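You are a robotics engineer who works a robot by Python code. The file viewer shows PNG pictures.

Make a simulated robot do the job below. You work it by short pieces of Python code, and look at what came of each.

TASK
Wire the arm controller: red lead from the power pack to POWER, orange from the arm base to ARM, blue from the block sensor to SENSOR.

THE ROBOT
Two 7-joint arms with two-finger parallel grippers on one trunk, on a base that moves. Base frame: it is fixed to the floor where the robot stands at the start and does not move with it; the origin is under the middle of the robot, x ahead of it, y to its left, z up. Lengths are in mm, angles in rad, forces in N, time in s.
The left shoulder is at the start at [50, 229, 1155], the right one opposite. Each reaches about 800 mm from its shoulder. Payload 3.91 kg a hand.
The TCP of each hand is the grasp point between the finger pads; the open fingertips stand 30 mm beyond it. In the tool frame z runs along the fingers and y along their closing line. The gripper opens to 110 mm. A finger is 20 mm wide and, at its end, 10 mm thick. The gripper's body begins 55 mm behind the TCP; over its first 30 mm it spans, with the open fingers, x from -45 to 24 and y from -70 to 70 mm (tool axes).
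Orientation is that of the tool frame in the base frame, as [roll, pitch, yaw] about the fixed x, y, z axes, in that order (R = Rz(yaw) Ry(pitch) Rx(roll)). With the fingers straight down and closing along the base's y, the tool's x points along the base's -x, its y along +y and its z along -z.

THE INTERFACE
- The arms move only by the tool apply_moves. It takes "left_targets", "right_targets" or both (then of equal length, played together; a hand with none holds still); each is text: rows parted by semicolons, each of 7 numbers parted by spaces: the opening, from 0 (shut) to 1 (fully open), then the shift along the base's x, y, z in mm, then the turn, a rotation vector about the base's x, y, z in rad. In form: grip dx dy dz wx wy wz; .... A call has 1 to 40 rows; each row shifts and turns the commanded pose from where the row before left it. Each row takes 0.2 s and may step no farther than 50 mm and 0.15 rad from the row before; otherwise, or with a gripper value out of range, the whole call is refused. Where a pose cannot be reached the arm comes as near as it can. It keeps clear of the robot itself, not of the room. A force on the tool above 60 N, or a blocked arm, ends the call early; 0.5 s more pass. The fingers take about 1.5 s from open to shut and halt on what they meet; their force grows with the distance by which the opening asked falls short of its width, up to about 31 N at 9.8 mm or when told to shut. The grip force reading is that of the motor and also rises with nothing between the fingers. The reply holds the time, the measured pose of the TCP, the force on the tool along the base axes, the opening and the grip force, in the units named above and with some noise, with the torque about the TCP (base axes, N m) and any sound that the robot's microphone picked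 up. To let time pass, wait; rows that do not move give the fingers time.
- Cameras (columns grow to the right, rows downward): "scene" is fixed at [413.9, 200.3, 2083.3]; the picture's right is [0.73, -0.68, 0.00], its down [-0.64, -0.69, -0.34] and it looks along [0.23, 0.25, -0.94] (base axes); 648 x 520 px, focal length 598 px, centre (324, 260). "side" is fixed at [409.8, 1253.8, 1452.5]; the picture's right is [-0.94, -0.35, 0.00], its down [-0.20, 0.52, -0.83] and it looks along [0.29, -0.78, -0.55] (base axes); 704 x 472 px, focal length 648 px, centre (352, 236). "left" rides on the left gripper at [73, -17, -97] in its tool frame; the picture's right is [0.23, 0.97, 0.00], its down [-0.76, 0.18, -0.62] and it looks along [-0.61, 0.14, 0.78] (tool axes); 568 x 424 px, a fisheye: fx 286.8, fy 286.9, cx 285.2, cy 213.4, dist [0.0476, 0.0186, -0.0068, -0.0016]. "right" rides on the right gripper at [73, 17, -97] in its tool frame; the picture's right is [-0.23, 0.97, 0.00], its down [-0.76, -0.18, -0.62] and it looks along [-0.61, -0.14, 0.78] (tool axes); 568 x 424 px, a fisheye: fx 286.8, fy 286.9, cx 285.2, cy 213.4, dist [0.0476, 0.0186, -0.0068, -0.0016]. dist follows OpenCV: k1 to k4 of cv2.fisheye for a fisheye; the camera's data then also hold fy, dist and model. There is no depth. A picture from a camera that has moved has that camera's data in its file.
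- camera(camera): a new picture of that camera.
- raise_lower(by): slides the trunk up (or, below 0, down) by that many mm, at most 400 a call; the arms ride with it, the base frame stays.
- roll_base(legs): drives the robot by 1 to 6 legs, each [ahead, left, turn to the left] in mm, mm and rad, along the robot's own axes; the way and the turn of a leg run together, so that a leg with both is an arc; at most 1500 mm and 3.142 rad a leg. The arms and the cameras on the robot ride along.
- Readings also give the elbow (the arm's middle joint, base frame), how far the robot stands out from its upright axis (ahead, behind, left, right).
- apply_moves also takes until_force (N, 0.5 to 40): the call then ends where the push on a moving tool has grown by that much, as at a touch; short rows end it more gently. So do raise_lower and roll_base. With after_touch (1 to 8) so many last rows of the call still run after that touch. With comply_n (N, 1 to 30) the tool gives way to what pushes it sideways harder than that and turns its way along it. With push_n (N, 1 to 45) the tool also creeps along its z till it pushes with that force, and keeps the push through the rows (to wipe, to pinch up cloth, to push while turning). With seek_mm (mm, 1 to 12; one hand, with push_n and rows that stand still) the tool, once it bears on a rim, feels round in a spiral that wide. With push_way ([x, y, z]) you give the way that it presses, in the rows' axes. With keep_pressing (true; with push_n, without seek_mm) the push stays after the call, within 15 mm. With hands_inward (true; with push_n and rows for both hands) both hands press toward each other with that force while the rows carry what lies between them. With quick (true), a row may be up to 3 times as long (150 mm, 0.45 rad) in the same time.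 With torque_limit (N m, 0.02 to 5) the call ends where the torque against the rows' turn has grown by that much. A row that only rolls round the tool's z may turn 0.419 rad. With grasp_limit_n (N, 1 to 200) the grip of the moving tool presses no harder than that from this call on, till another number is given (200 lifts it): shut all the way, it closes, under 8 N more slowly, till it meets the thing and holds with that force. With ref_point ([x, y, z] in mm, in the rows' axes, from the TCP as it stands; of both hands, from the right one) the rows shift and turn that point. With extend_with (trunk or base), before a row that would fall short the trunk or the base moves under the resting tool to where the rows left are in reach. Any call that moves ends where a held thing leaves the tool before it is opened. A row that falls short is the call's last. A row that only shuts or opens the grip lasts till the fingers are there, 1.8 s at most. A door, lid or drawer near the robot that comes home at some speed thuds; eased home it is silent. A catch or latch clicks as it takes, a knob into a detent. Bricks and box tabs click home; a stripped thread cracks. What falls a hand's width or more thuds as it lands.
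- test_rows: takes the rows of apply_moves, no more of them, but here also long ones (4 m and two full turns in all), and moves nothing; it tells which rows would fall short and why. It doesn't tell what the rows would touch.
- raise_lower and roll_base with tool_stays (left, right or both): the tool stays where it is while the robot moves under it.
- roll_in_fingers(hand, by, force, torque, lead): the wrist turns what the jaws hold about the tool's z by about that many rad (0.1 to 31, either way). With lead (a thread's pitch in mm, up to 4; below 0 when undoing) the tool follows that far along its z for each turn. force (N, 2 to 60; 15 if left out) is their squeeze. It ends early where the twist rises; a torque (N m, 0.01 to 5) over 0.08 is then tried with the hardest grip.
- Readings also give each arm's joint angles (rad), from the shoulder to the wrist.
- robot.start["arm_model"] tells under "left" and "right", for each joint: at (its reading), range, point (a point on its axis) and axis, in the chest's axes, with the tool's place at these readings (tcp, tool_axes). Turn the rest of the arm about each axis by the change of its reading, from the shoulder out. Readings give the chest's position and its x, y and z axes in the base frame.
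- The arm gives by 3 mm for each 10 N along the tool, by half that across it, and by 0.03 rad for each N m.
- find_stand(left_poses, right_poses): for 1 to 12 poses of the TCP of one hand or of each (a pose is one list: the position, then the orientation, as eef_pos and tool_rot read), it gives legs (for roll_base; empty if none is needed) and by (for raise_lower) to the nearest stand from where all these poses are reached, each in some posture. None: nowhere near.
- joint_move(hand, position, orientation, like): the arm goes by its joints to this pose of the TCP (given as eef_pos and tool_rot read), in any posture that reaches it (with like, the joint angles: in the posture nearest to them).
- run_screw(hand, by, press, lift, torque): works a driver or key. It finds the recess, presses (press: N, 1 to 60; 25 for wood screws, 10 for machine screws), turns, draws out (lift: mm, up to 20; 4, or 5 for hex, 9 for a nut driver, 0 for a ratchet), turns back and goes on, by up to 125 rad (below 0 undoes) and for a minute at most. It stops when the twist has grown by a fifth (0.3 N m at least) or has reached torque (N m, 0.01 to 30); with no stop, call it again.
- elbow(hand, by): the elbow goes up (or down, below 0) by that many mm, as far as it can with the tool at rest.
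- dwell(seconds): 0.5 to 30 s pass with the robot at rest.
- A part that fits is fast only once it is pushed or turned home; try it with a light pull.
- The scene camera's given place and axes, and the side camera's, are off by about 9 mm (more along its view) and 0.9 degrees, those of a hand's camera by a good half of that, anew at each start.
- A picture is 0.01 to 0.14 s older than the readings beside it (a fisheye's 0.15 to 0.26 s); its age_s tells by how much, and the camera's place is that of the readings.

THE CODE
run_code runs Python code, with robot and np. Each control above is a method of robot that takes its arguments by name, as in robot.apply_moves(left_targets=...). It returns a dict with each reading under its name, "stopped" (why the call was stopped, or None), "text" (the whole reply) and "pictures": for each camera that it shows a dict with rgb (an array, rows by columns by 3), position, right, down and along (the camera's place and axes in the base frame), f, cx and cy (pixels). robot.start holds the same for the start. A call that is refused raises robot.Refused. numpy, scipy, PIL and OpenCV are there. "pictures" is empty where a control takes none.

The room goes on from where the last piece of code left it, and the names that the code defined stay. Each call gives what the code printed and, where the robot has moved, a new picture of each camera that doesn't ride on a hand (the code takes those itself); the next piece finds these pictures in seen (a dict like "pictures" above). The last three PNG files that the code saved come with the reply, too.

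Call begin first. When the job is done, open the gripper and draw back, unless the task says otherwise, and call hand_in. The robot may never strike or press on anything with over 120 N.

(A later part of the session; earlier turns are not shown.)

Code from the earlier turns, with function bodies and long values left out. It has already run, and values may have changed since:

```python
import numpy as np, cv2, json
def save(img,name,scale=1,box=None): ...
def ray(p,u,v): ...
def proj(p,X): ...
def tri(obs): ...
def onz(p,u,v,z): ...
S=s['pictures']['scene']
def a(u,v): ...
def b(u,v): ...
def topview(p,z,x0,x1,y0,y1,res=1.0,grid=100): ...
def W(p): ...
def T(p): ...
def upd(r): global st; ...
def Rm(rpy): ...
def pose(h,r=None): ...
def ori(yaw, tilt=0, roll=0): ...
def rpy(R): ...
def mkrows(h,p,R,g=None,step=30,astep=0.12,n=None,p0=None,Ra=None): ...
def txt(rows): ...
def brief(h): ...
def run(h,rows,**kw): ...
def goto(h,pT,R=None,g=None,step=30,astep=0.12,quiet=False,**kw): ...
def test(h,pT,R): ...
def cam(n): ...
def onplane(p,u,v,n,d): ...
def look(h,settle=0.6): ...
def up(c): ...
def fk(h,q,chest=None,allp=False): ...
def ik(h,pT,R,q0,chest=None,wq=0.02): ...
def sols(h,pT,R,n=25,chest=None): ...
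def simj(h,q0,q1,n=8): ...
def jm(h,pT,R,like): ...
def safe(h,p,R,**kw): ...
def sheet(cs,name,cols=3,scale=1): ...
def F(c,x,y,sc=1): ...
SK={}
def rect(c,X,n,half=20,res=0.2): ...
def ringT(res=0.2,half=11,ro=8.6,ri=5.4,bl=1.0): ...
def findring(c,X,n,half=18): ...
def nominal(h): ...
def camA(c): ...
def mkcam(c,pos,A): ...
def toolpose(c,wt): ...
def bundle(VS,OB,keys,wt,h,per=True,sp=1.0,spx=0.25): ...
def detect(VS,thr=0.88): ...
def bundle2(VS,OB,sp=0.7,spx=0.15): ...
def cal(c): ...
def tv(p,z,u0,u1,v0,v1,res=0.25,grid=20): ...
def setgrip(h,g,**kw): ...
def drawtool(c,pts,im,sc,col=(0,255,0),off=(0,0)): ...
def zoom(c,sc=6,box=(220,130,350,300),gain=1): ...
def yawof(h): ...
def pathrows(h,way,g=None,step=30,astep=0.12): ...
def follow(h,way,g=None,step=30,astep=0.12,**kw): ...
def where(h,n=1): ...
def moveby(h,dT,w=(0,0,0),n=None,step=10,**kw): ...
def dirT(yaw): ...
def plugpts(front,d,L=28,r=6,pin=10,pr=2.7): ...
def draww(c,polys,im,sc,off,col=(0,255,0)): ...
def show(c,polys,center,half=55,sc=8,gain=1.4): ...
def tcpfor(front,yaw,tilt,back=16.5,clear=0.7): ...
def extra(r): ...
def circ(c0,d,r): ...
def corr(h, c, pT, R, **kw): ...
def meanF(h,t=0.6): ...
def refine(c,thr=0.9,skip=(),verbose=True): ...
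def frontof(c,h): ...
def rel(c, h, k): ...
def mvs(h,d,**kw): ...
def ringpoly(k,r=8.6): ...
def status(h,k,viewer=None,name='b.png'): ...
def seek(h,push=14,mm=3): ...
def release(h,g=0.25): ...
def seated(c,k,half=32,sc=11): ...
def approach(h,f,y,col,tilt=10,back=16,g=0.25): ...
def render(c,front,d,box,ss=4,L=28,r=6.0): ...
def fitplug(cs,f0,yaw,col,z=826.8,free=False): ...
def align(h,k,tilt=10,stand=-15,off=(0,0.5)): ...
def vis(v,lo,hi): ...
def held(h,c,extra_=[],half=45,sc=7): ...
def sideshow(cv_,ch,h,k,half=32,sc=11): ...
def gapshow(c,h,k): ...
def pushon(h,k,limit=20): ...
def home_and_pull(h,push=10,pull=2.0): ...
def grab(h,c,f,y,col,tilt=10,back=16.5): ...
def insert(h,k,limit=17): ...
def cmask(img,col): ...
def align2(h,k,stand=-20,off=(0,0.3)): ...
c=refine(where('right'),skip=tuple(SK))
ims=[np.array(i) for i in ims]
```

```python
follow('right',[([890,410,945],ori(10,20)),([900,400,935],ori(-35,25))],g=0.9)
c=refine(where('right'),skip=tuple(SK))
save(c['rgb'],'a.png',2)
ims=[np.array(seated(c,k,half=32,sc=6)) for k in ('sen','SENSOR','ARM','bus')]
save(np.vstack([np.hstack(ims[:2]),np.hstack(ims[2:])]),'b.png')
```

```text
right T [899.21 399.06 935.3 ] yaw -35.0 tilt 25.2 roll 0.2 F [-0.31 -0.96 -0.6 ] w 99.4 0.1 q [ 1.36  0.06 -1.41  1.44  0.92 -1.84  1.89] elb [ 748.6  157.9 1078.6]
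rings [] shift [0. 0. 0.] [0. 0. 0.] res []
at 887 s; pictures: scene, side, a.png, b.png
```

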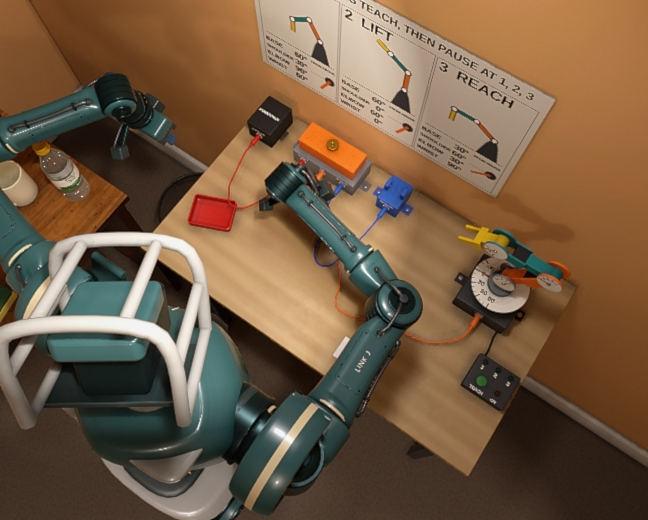

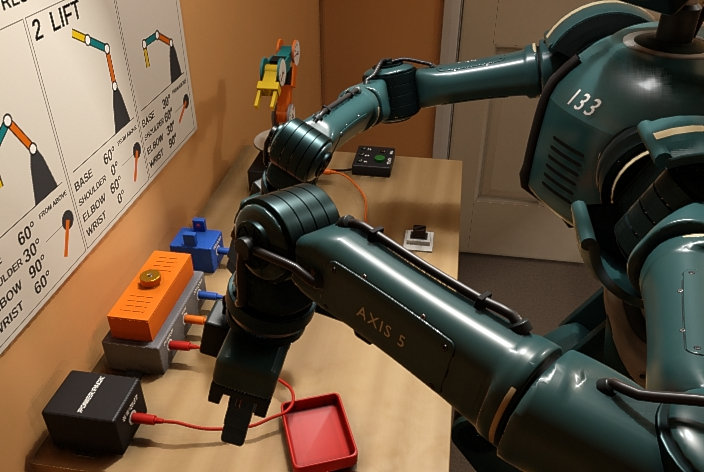

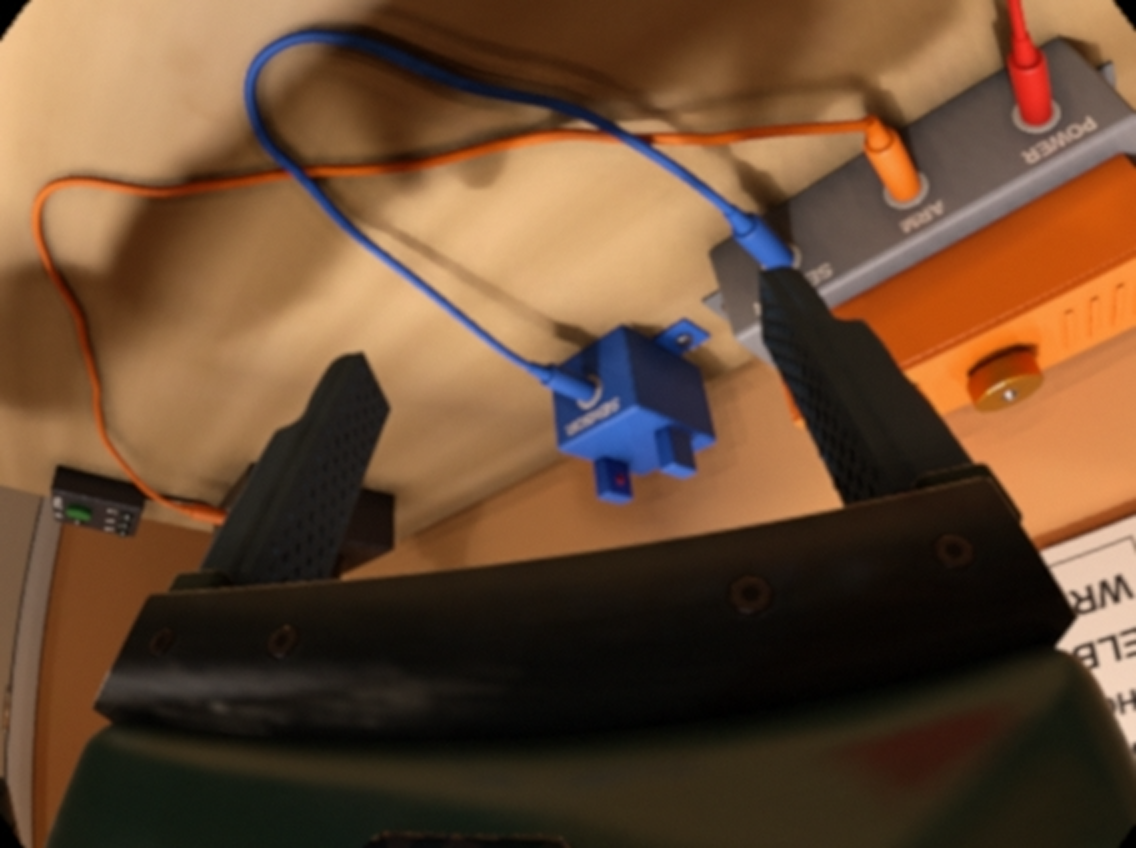

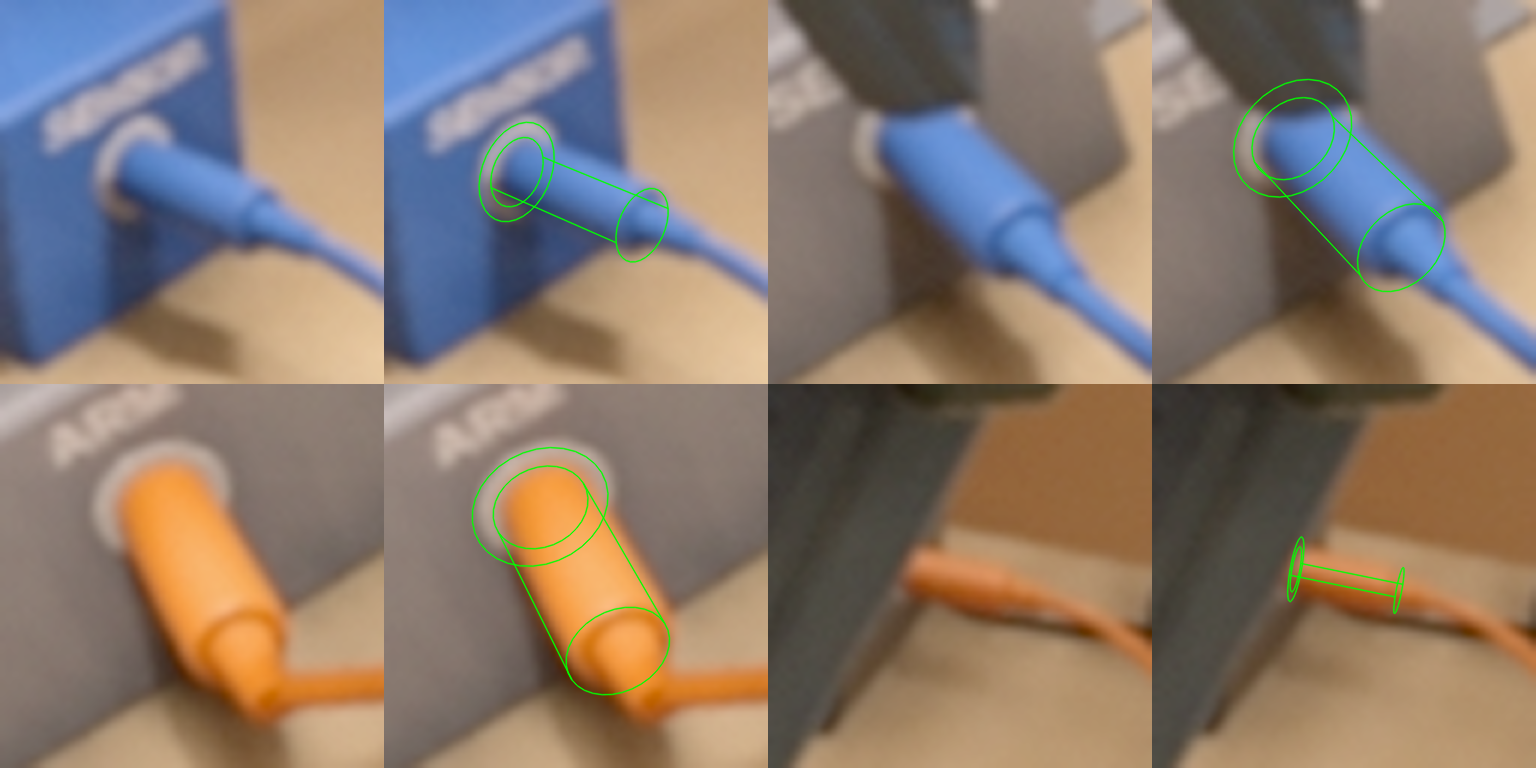

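```python
follow('right',[([880,400,970],ori(10,10)),([770,150,1060],ori(0,15))],g=1.0)
brief('right')
sc=cam('scene')
from PIL import Image
def crop(im,box,s):
    return np.array(Image.fromarray(np.asarray(im).astype(np.uint8)).crop(box).resize(((box[2]-box[0])*s,(box[3]-box[1])*s),Image.LANCZOS))
box=(170,80,590,440)
save(crop(S['rgb'],box,3),'a.png')
save(crop(sc['rgb'],box,3),'b.png')
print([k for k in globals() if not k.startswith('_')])
```

```text
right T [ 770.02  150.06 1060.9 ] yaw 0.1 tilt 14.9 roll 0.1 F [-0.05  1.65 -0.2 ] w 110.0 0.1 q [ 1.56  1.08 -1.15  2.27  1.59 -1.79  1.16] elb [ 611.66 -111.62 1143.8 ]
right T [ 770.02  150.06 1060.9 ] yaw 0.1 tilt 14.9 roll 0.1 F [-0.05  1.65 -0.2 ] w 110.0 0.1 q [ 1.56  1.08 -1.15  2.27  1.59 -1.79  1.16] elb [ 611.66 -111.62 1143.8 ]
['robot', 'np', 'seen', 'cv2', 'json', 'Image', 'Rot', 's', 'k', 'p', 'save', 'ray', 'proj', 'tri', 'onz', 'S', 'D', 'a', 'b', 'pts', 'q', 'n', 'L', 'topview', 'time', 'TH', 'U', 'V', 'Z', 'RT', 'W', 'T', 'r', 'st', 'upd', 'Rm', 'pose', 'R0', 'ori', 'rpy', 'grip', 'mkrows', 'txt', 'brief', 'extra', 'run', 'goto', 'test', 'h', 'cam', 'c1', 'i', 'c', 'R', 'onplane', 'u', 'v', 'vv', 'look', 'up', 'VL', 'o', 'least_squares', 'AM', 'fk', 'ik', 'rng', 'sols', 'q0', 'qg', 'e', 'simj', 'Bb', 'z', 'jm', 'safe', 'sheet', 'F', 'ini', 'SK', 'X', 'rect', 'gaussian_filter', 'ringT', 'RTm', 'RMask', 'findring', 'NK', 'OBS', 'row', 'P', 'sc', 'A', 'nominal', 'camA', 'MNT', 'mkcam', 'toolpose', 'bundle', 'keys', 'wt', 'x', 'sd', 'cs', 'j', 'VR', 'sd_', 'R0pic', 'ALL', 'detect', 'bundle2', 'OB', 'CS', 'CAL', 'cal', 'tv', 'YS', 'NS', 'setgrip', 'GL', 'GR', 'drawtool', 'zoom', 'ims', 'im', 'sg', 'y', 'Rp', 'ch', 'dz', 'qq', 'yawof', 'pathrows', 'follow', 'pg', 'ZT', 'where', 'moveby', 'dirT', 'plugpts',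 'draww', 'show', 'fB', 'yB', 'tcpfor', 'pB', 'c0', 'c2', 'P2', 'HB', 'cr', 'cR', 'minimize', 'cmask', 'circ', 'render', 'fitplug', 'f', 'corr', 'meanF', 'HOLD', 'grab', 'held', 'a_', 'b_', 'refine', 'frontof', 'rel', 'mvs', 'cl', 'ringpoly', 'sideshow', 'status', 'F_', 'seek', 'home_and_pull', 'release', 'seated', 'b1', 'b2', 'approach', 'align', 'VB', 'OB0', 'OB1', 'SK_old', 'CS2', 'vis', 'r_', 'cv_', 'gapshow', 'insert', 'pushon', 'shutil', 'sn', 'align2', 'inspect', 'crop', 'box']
at 891 s; pictures: scene, side, a.png, b.png
```

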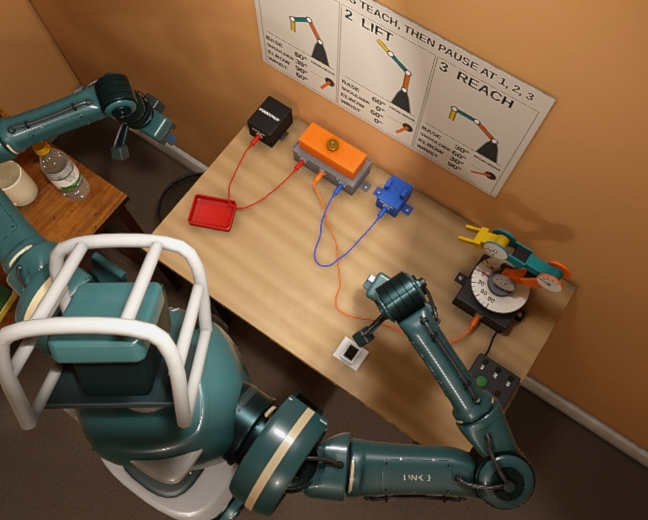

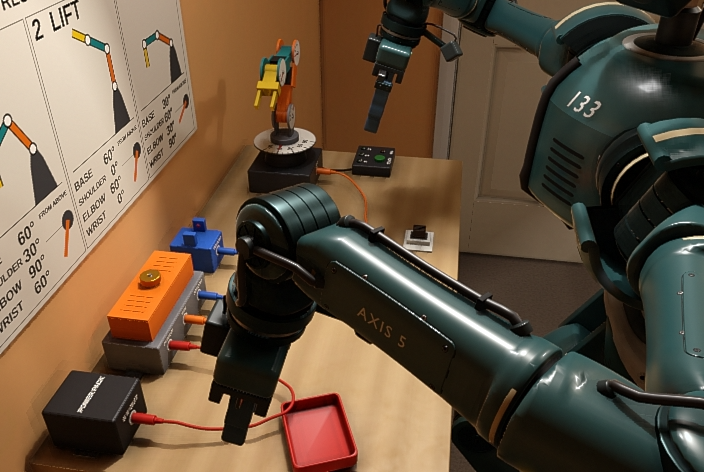

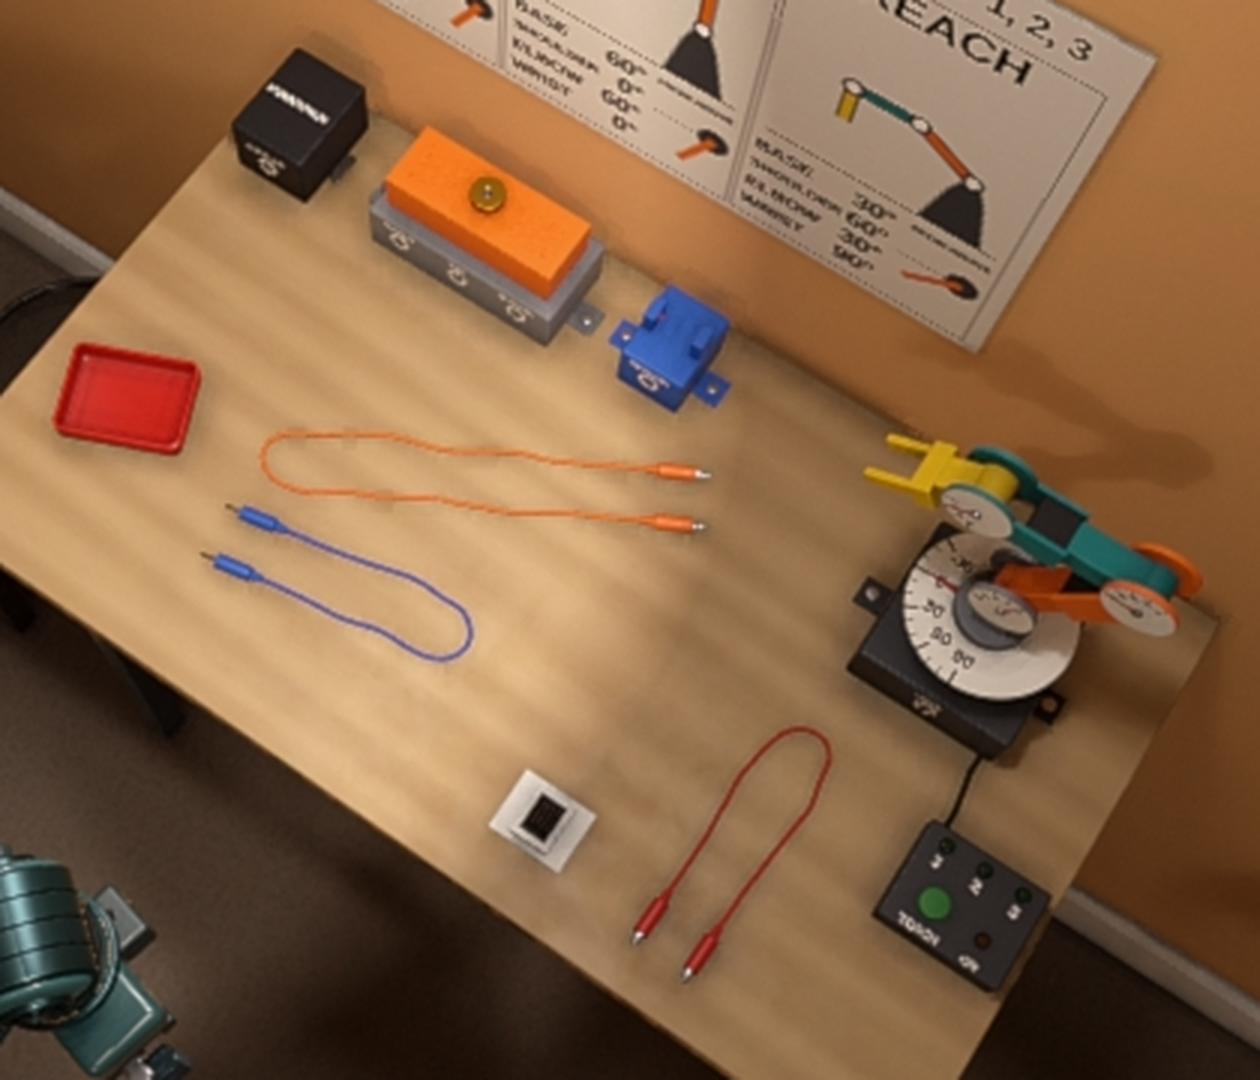

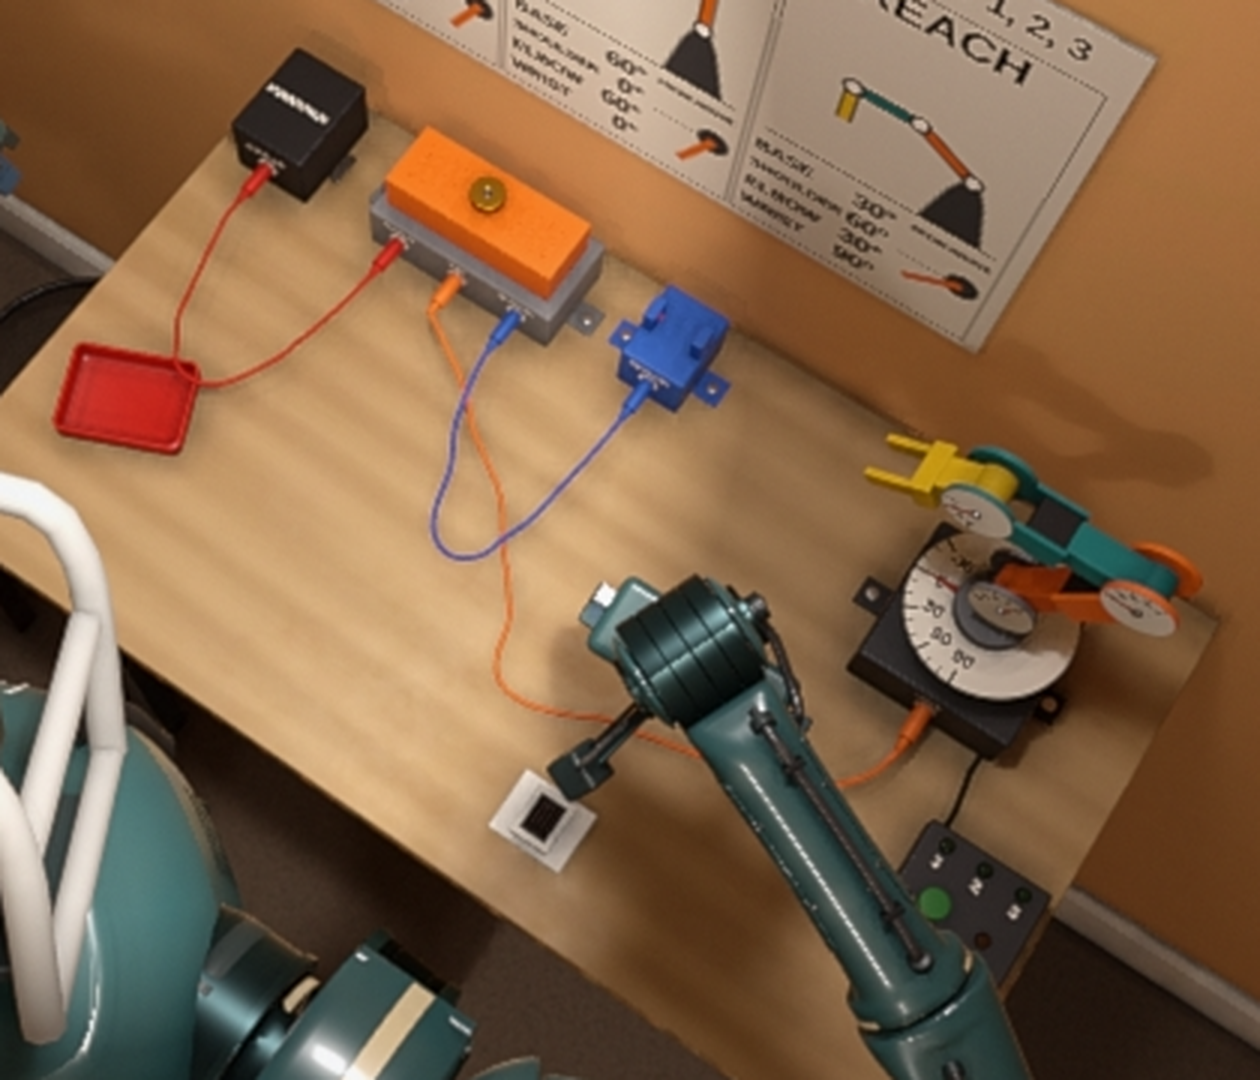

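```python
follow('right',[([770,90,1010],ori(-15,15)),([790,50,960],ori(-30,20))],g=1.0,until_force=6)
c=refine(where('right'),skip=tuple(SK))
save(up(c) if not isinstance(up(c),dict) else up(c)['rgb'],'a.png',2)
save(seated(c,'bus'),'b.png')
```

```text
right T [790.69  49.55 958.2 ] yaw -30.0 tilt 19.5 roll -0.2 F [ 0.1  -0.02 -0.4 ] w 110.0 0.1 q [ 1.3   1.33 -1.27  2.25  1.2  -1.59  1.42] elb [ 535.92 -140.76 1118.3 ]
rings [] shift [0. 0. 0.] [0. 0. 0.] res []
at 898 s; pictures: scene, side, a.png, b.png
```

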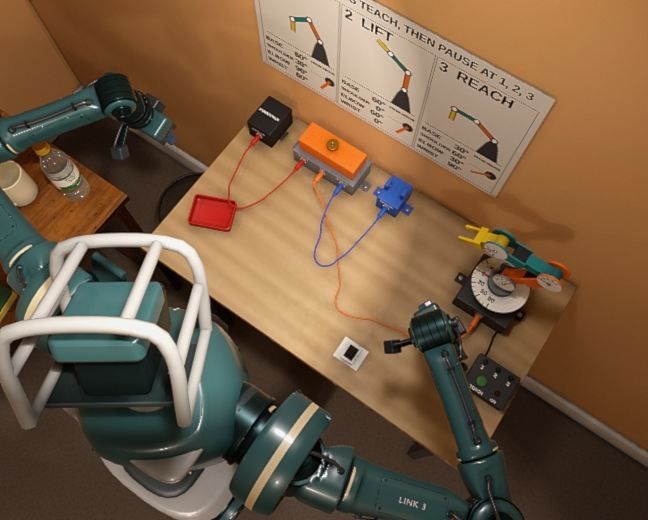

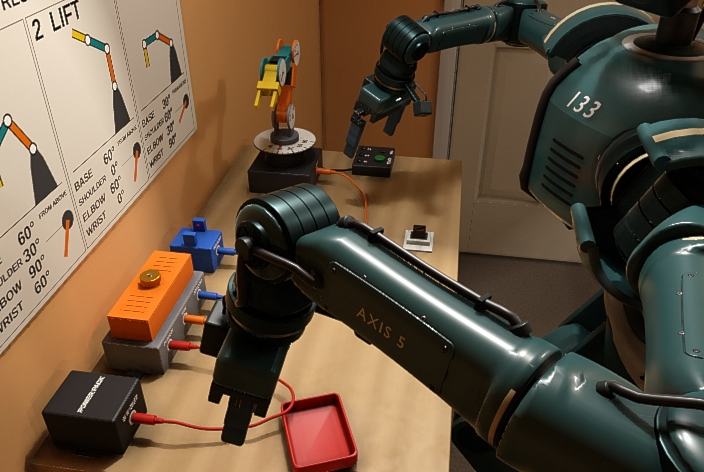

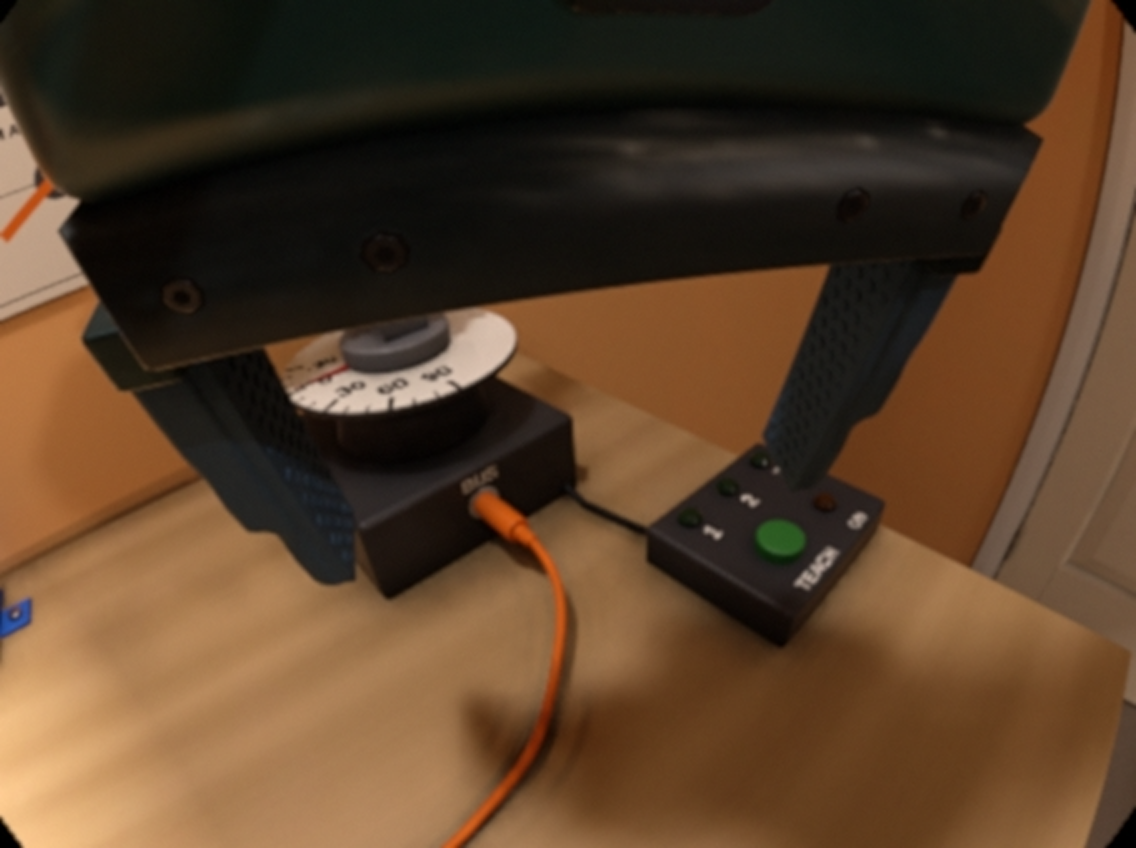

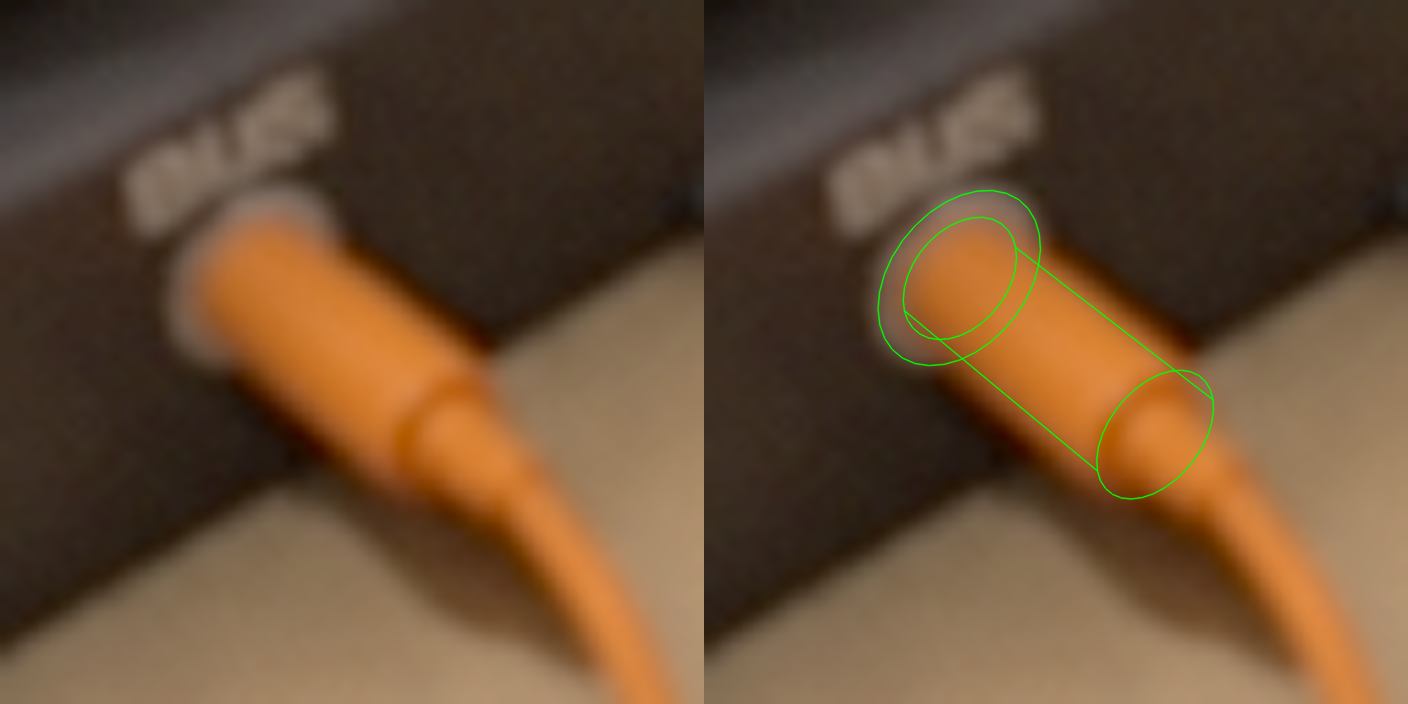

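```python
follow('right',[([770,90,1020],ori(-15,15)),([740,150,1090],ori(0,15))],g=1.0,until_force=8)
follow('left',[([790,760,1080],ori(0,15))],g=1.0,until_force=8)
r=robot.dwell(seconds=5); print(r['text'][:900])
sc=cam('scene'); sd2=cam('side')
box=(440,215,590,420)
save(np.hstack([crop(S['rgb'],box,5),crop(sc['rgb'],box,5)]),'a.png')
box=(180,85,430,280)
save(crop(sc['rgb'],box,5),'b.png')
box=(30,200,380,472)
save(crop(sd2['rgb'],box,4),'c.png')
```

```text
right T [ 739.28  148.47 1091.7 ] yaw 0.0 tilt 15.2 roll -0.1 F [-0.4  -0.42 -0.1 ] w 110.0 0.1 q [ 1.62  1.1  -1.06  2.33  1.72 -1.87  1.23] elb [ 603.42 -111.87 1154.5 ]
left T [ 790.49  760.51 1079.  ] yaw -0.1 tilt 15.2 roll 0.2 F [ 0.1  -0.02  0.6 ] w 110.1 0.1 q [ 2.12  1.43 -1.74  2.05  1.66 -1.66  0.61] elb [ 500.83  915.85 1171.6 ]
t: 913.8
left_eef_pos: [610.5, 911.3, 1079.2]
left_tool_rot: [3.138, 0.266, -2.93]
left_force: [-0.1, 0.0, -0.7]
left_mean force: [0.01, -0.02, 0.01]
left_wrist_torque: [0.02, 0.01, -0.03]
left_grip_width: 110.1
left_grasp_force: 0.0
left_joint angles: [2.122, 1.426, -1.735, 2.044, 1.662, -1.658, 0.613]
left_elbow: [294.3, 1001.5, 1171.6]
right_eef_pos: [690.8, 302.4, 1091.6]
right_tool_rot: [-3.138, 0.266, -2.926]
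right_force: [-0.2, -0.7, -0.5]
right_mean force: [0.07, -0.12, -0.05]
right_wrist_torque: [0.0, 0.0, -0.02]
right_grip_width: 110.0
right_grasp_force: 0.1
right_joint angles: [1.625, 1.096, -1.061, 2.327, 1.723, -1.873, 1.232]
right_elbow: [613.4, 19.2, 1154.5]
trunk travel left (down, up): [-357.0, 146.0]
robot x, y, heading: [304.0, 456.9, 0.216]
stands out: [423.0, 295.0, 595.0, 562.0]
chest position: [304.9, 458.9, 1137.6]
chest axes: [[0.9763, 0.2163, 0.0], [-0.2163, 0.9
at 914 s; pictures: scene, side, a.png, b.png, c.png
```

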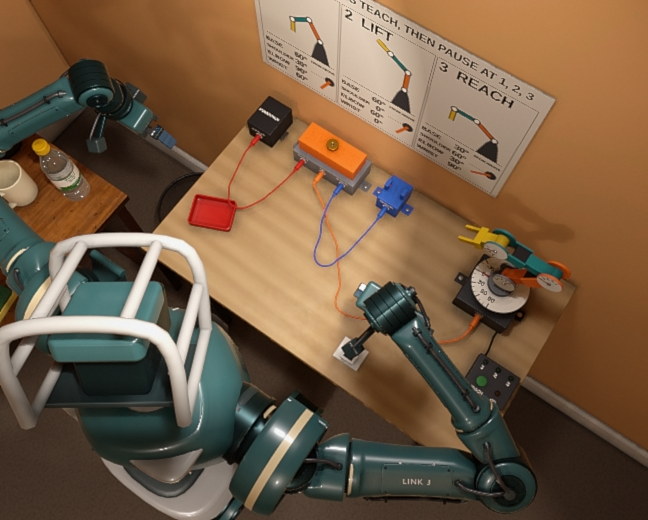

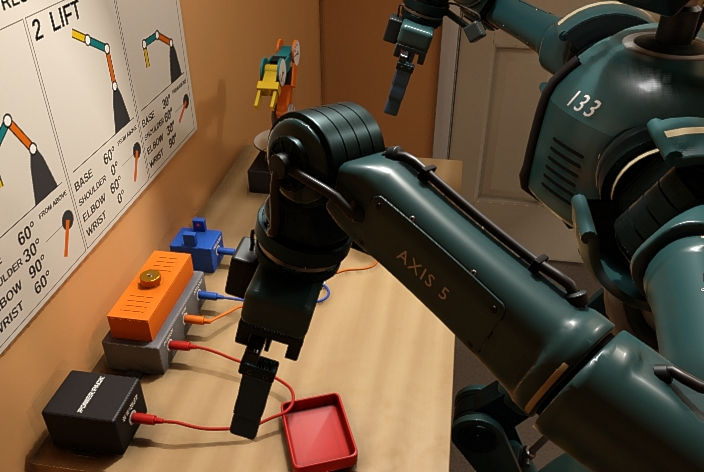

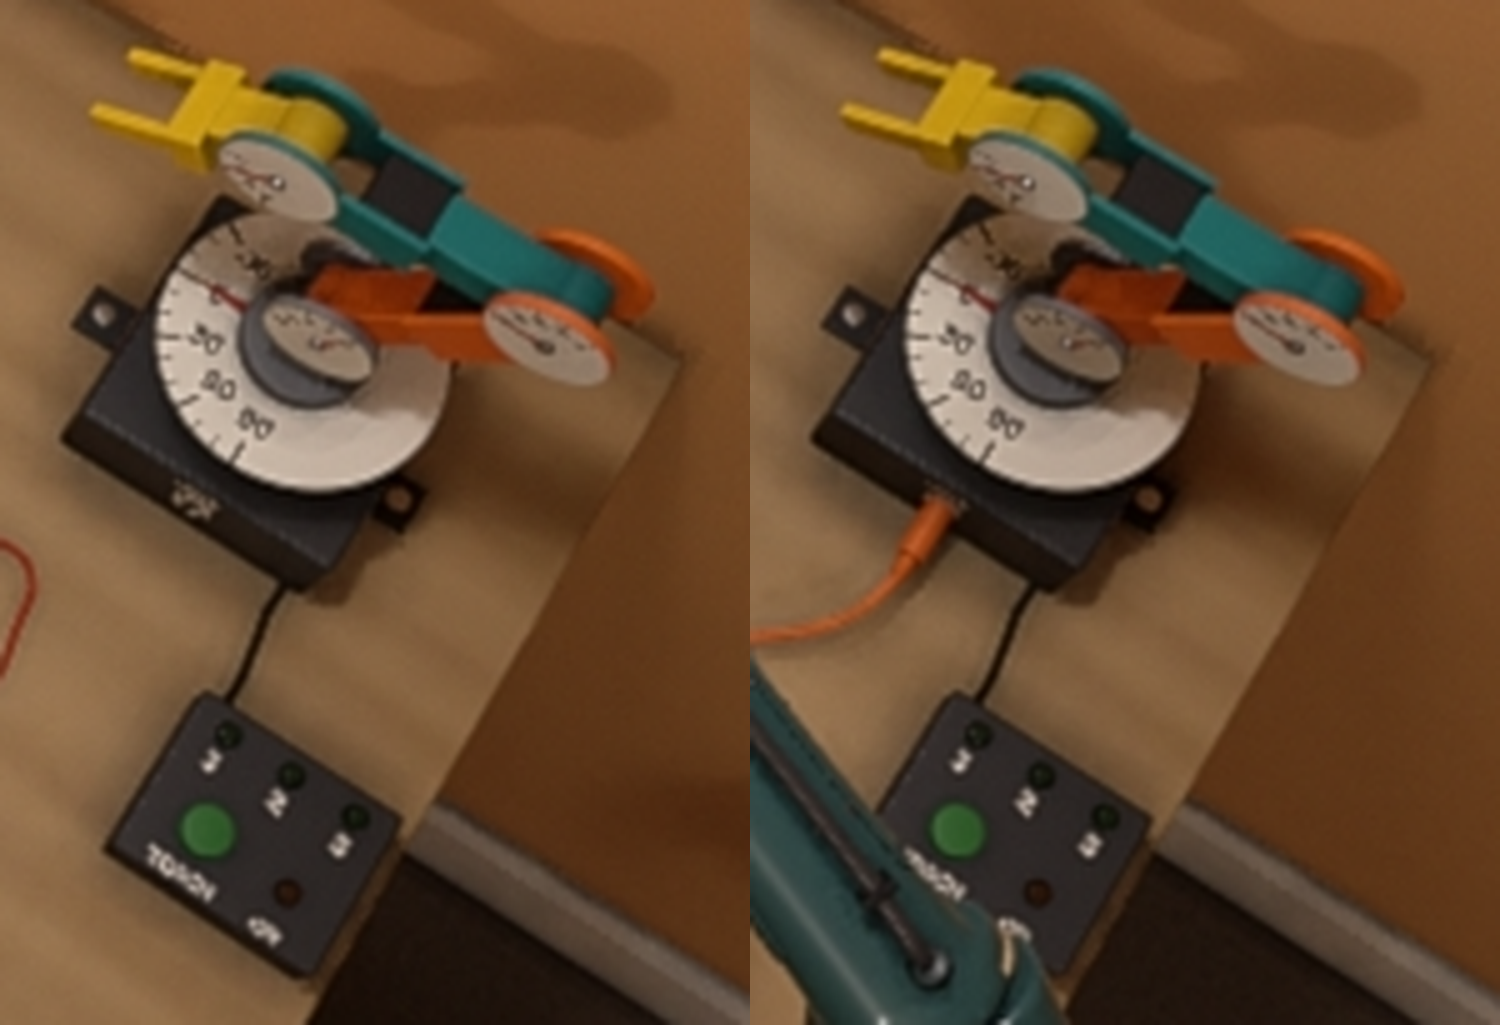

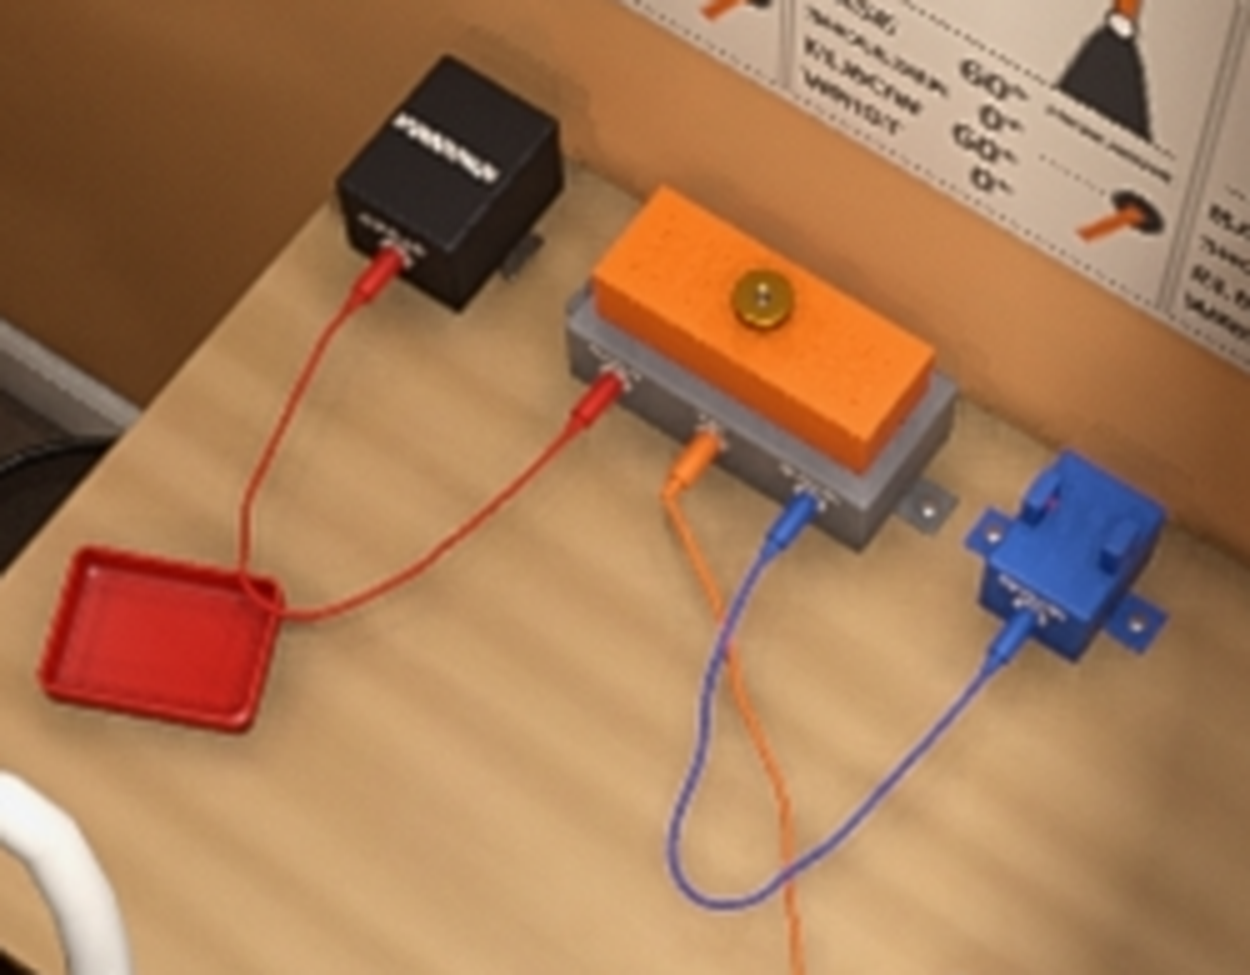

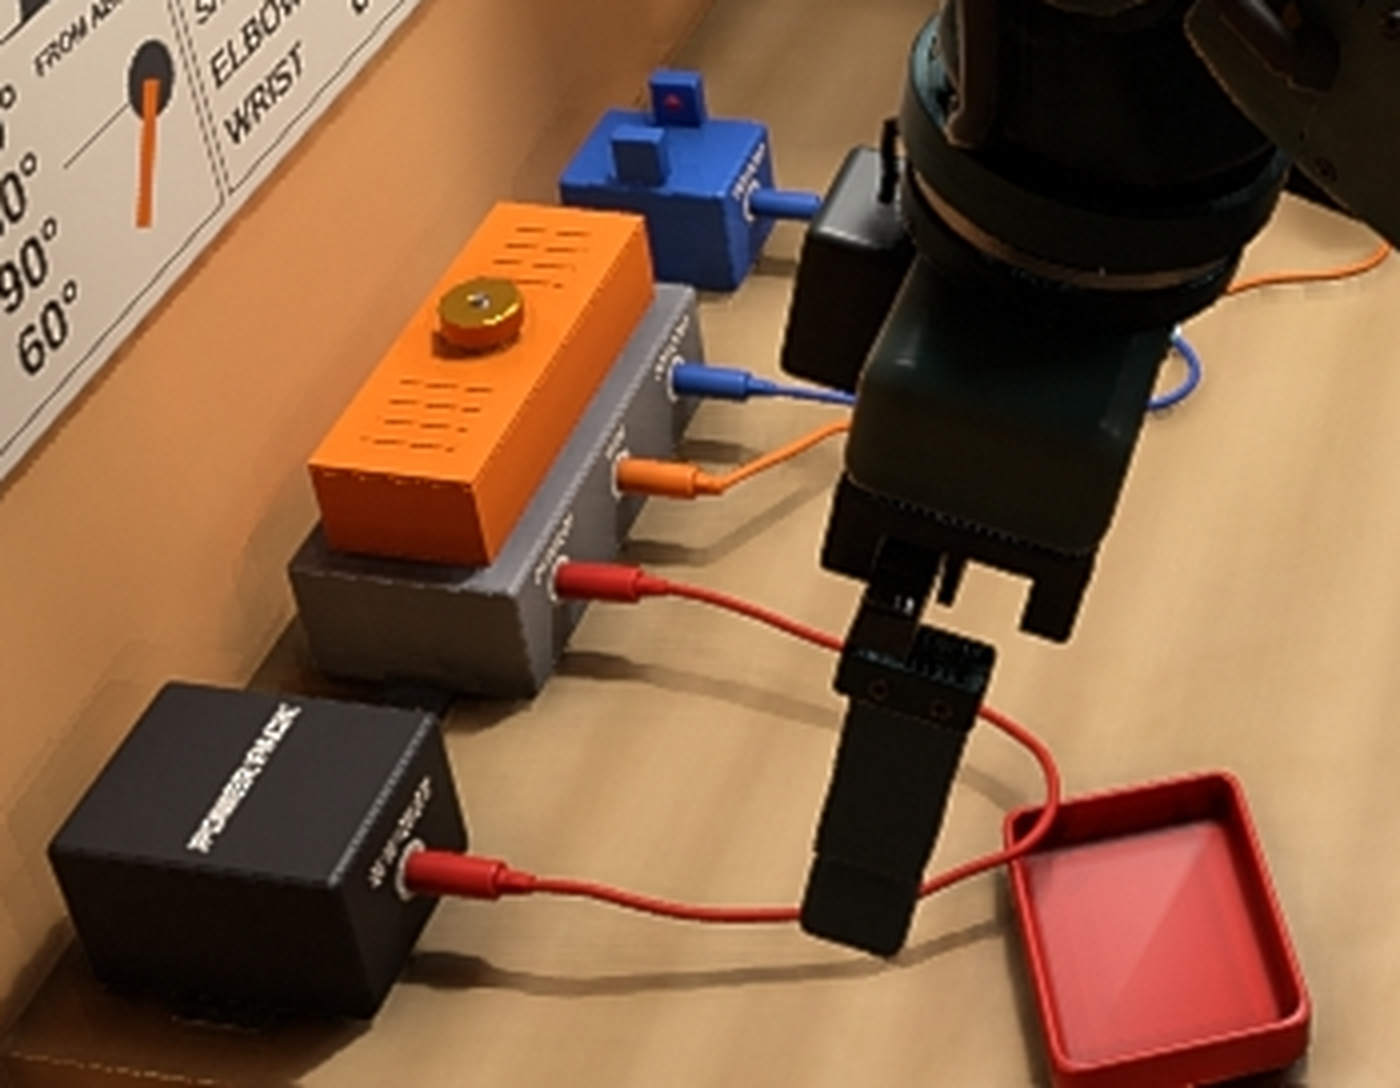

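Request:
hand_in()

```text
Handed in.
```

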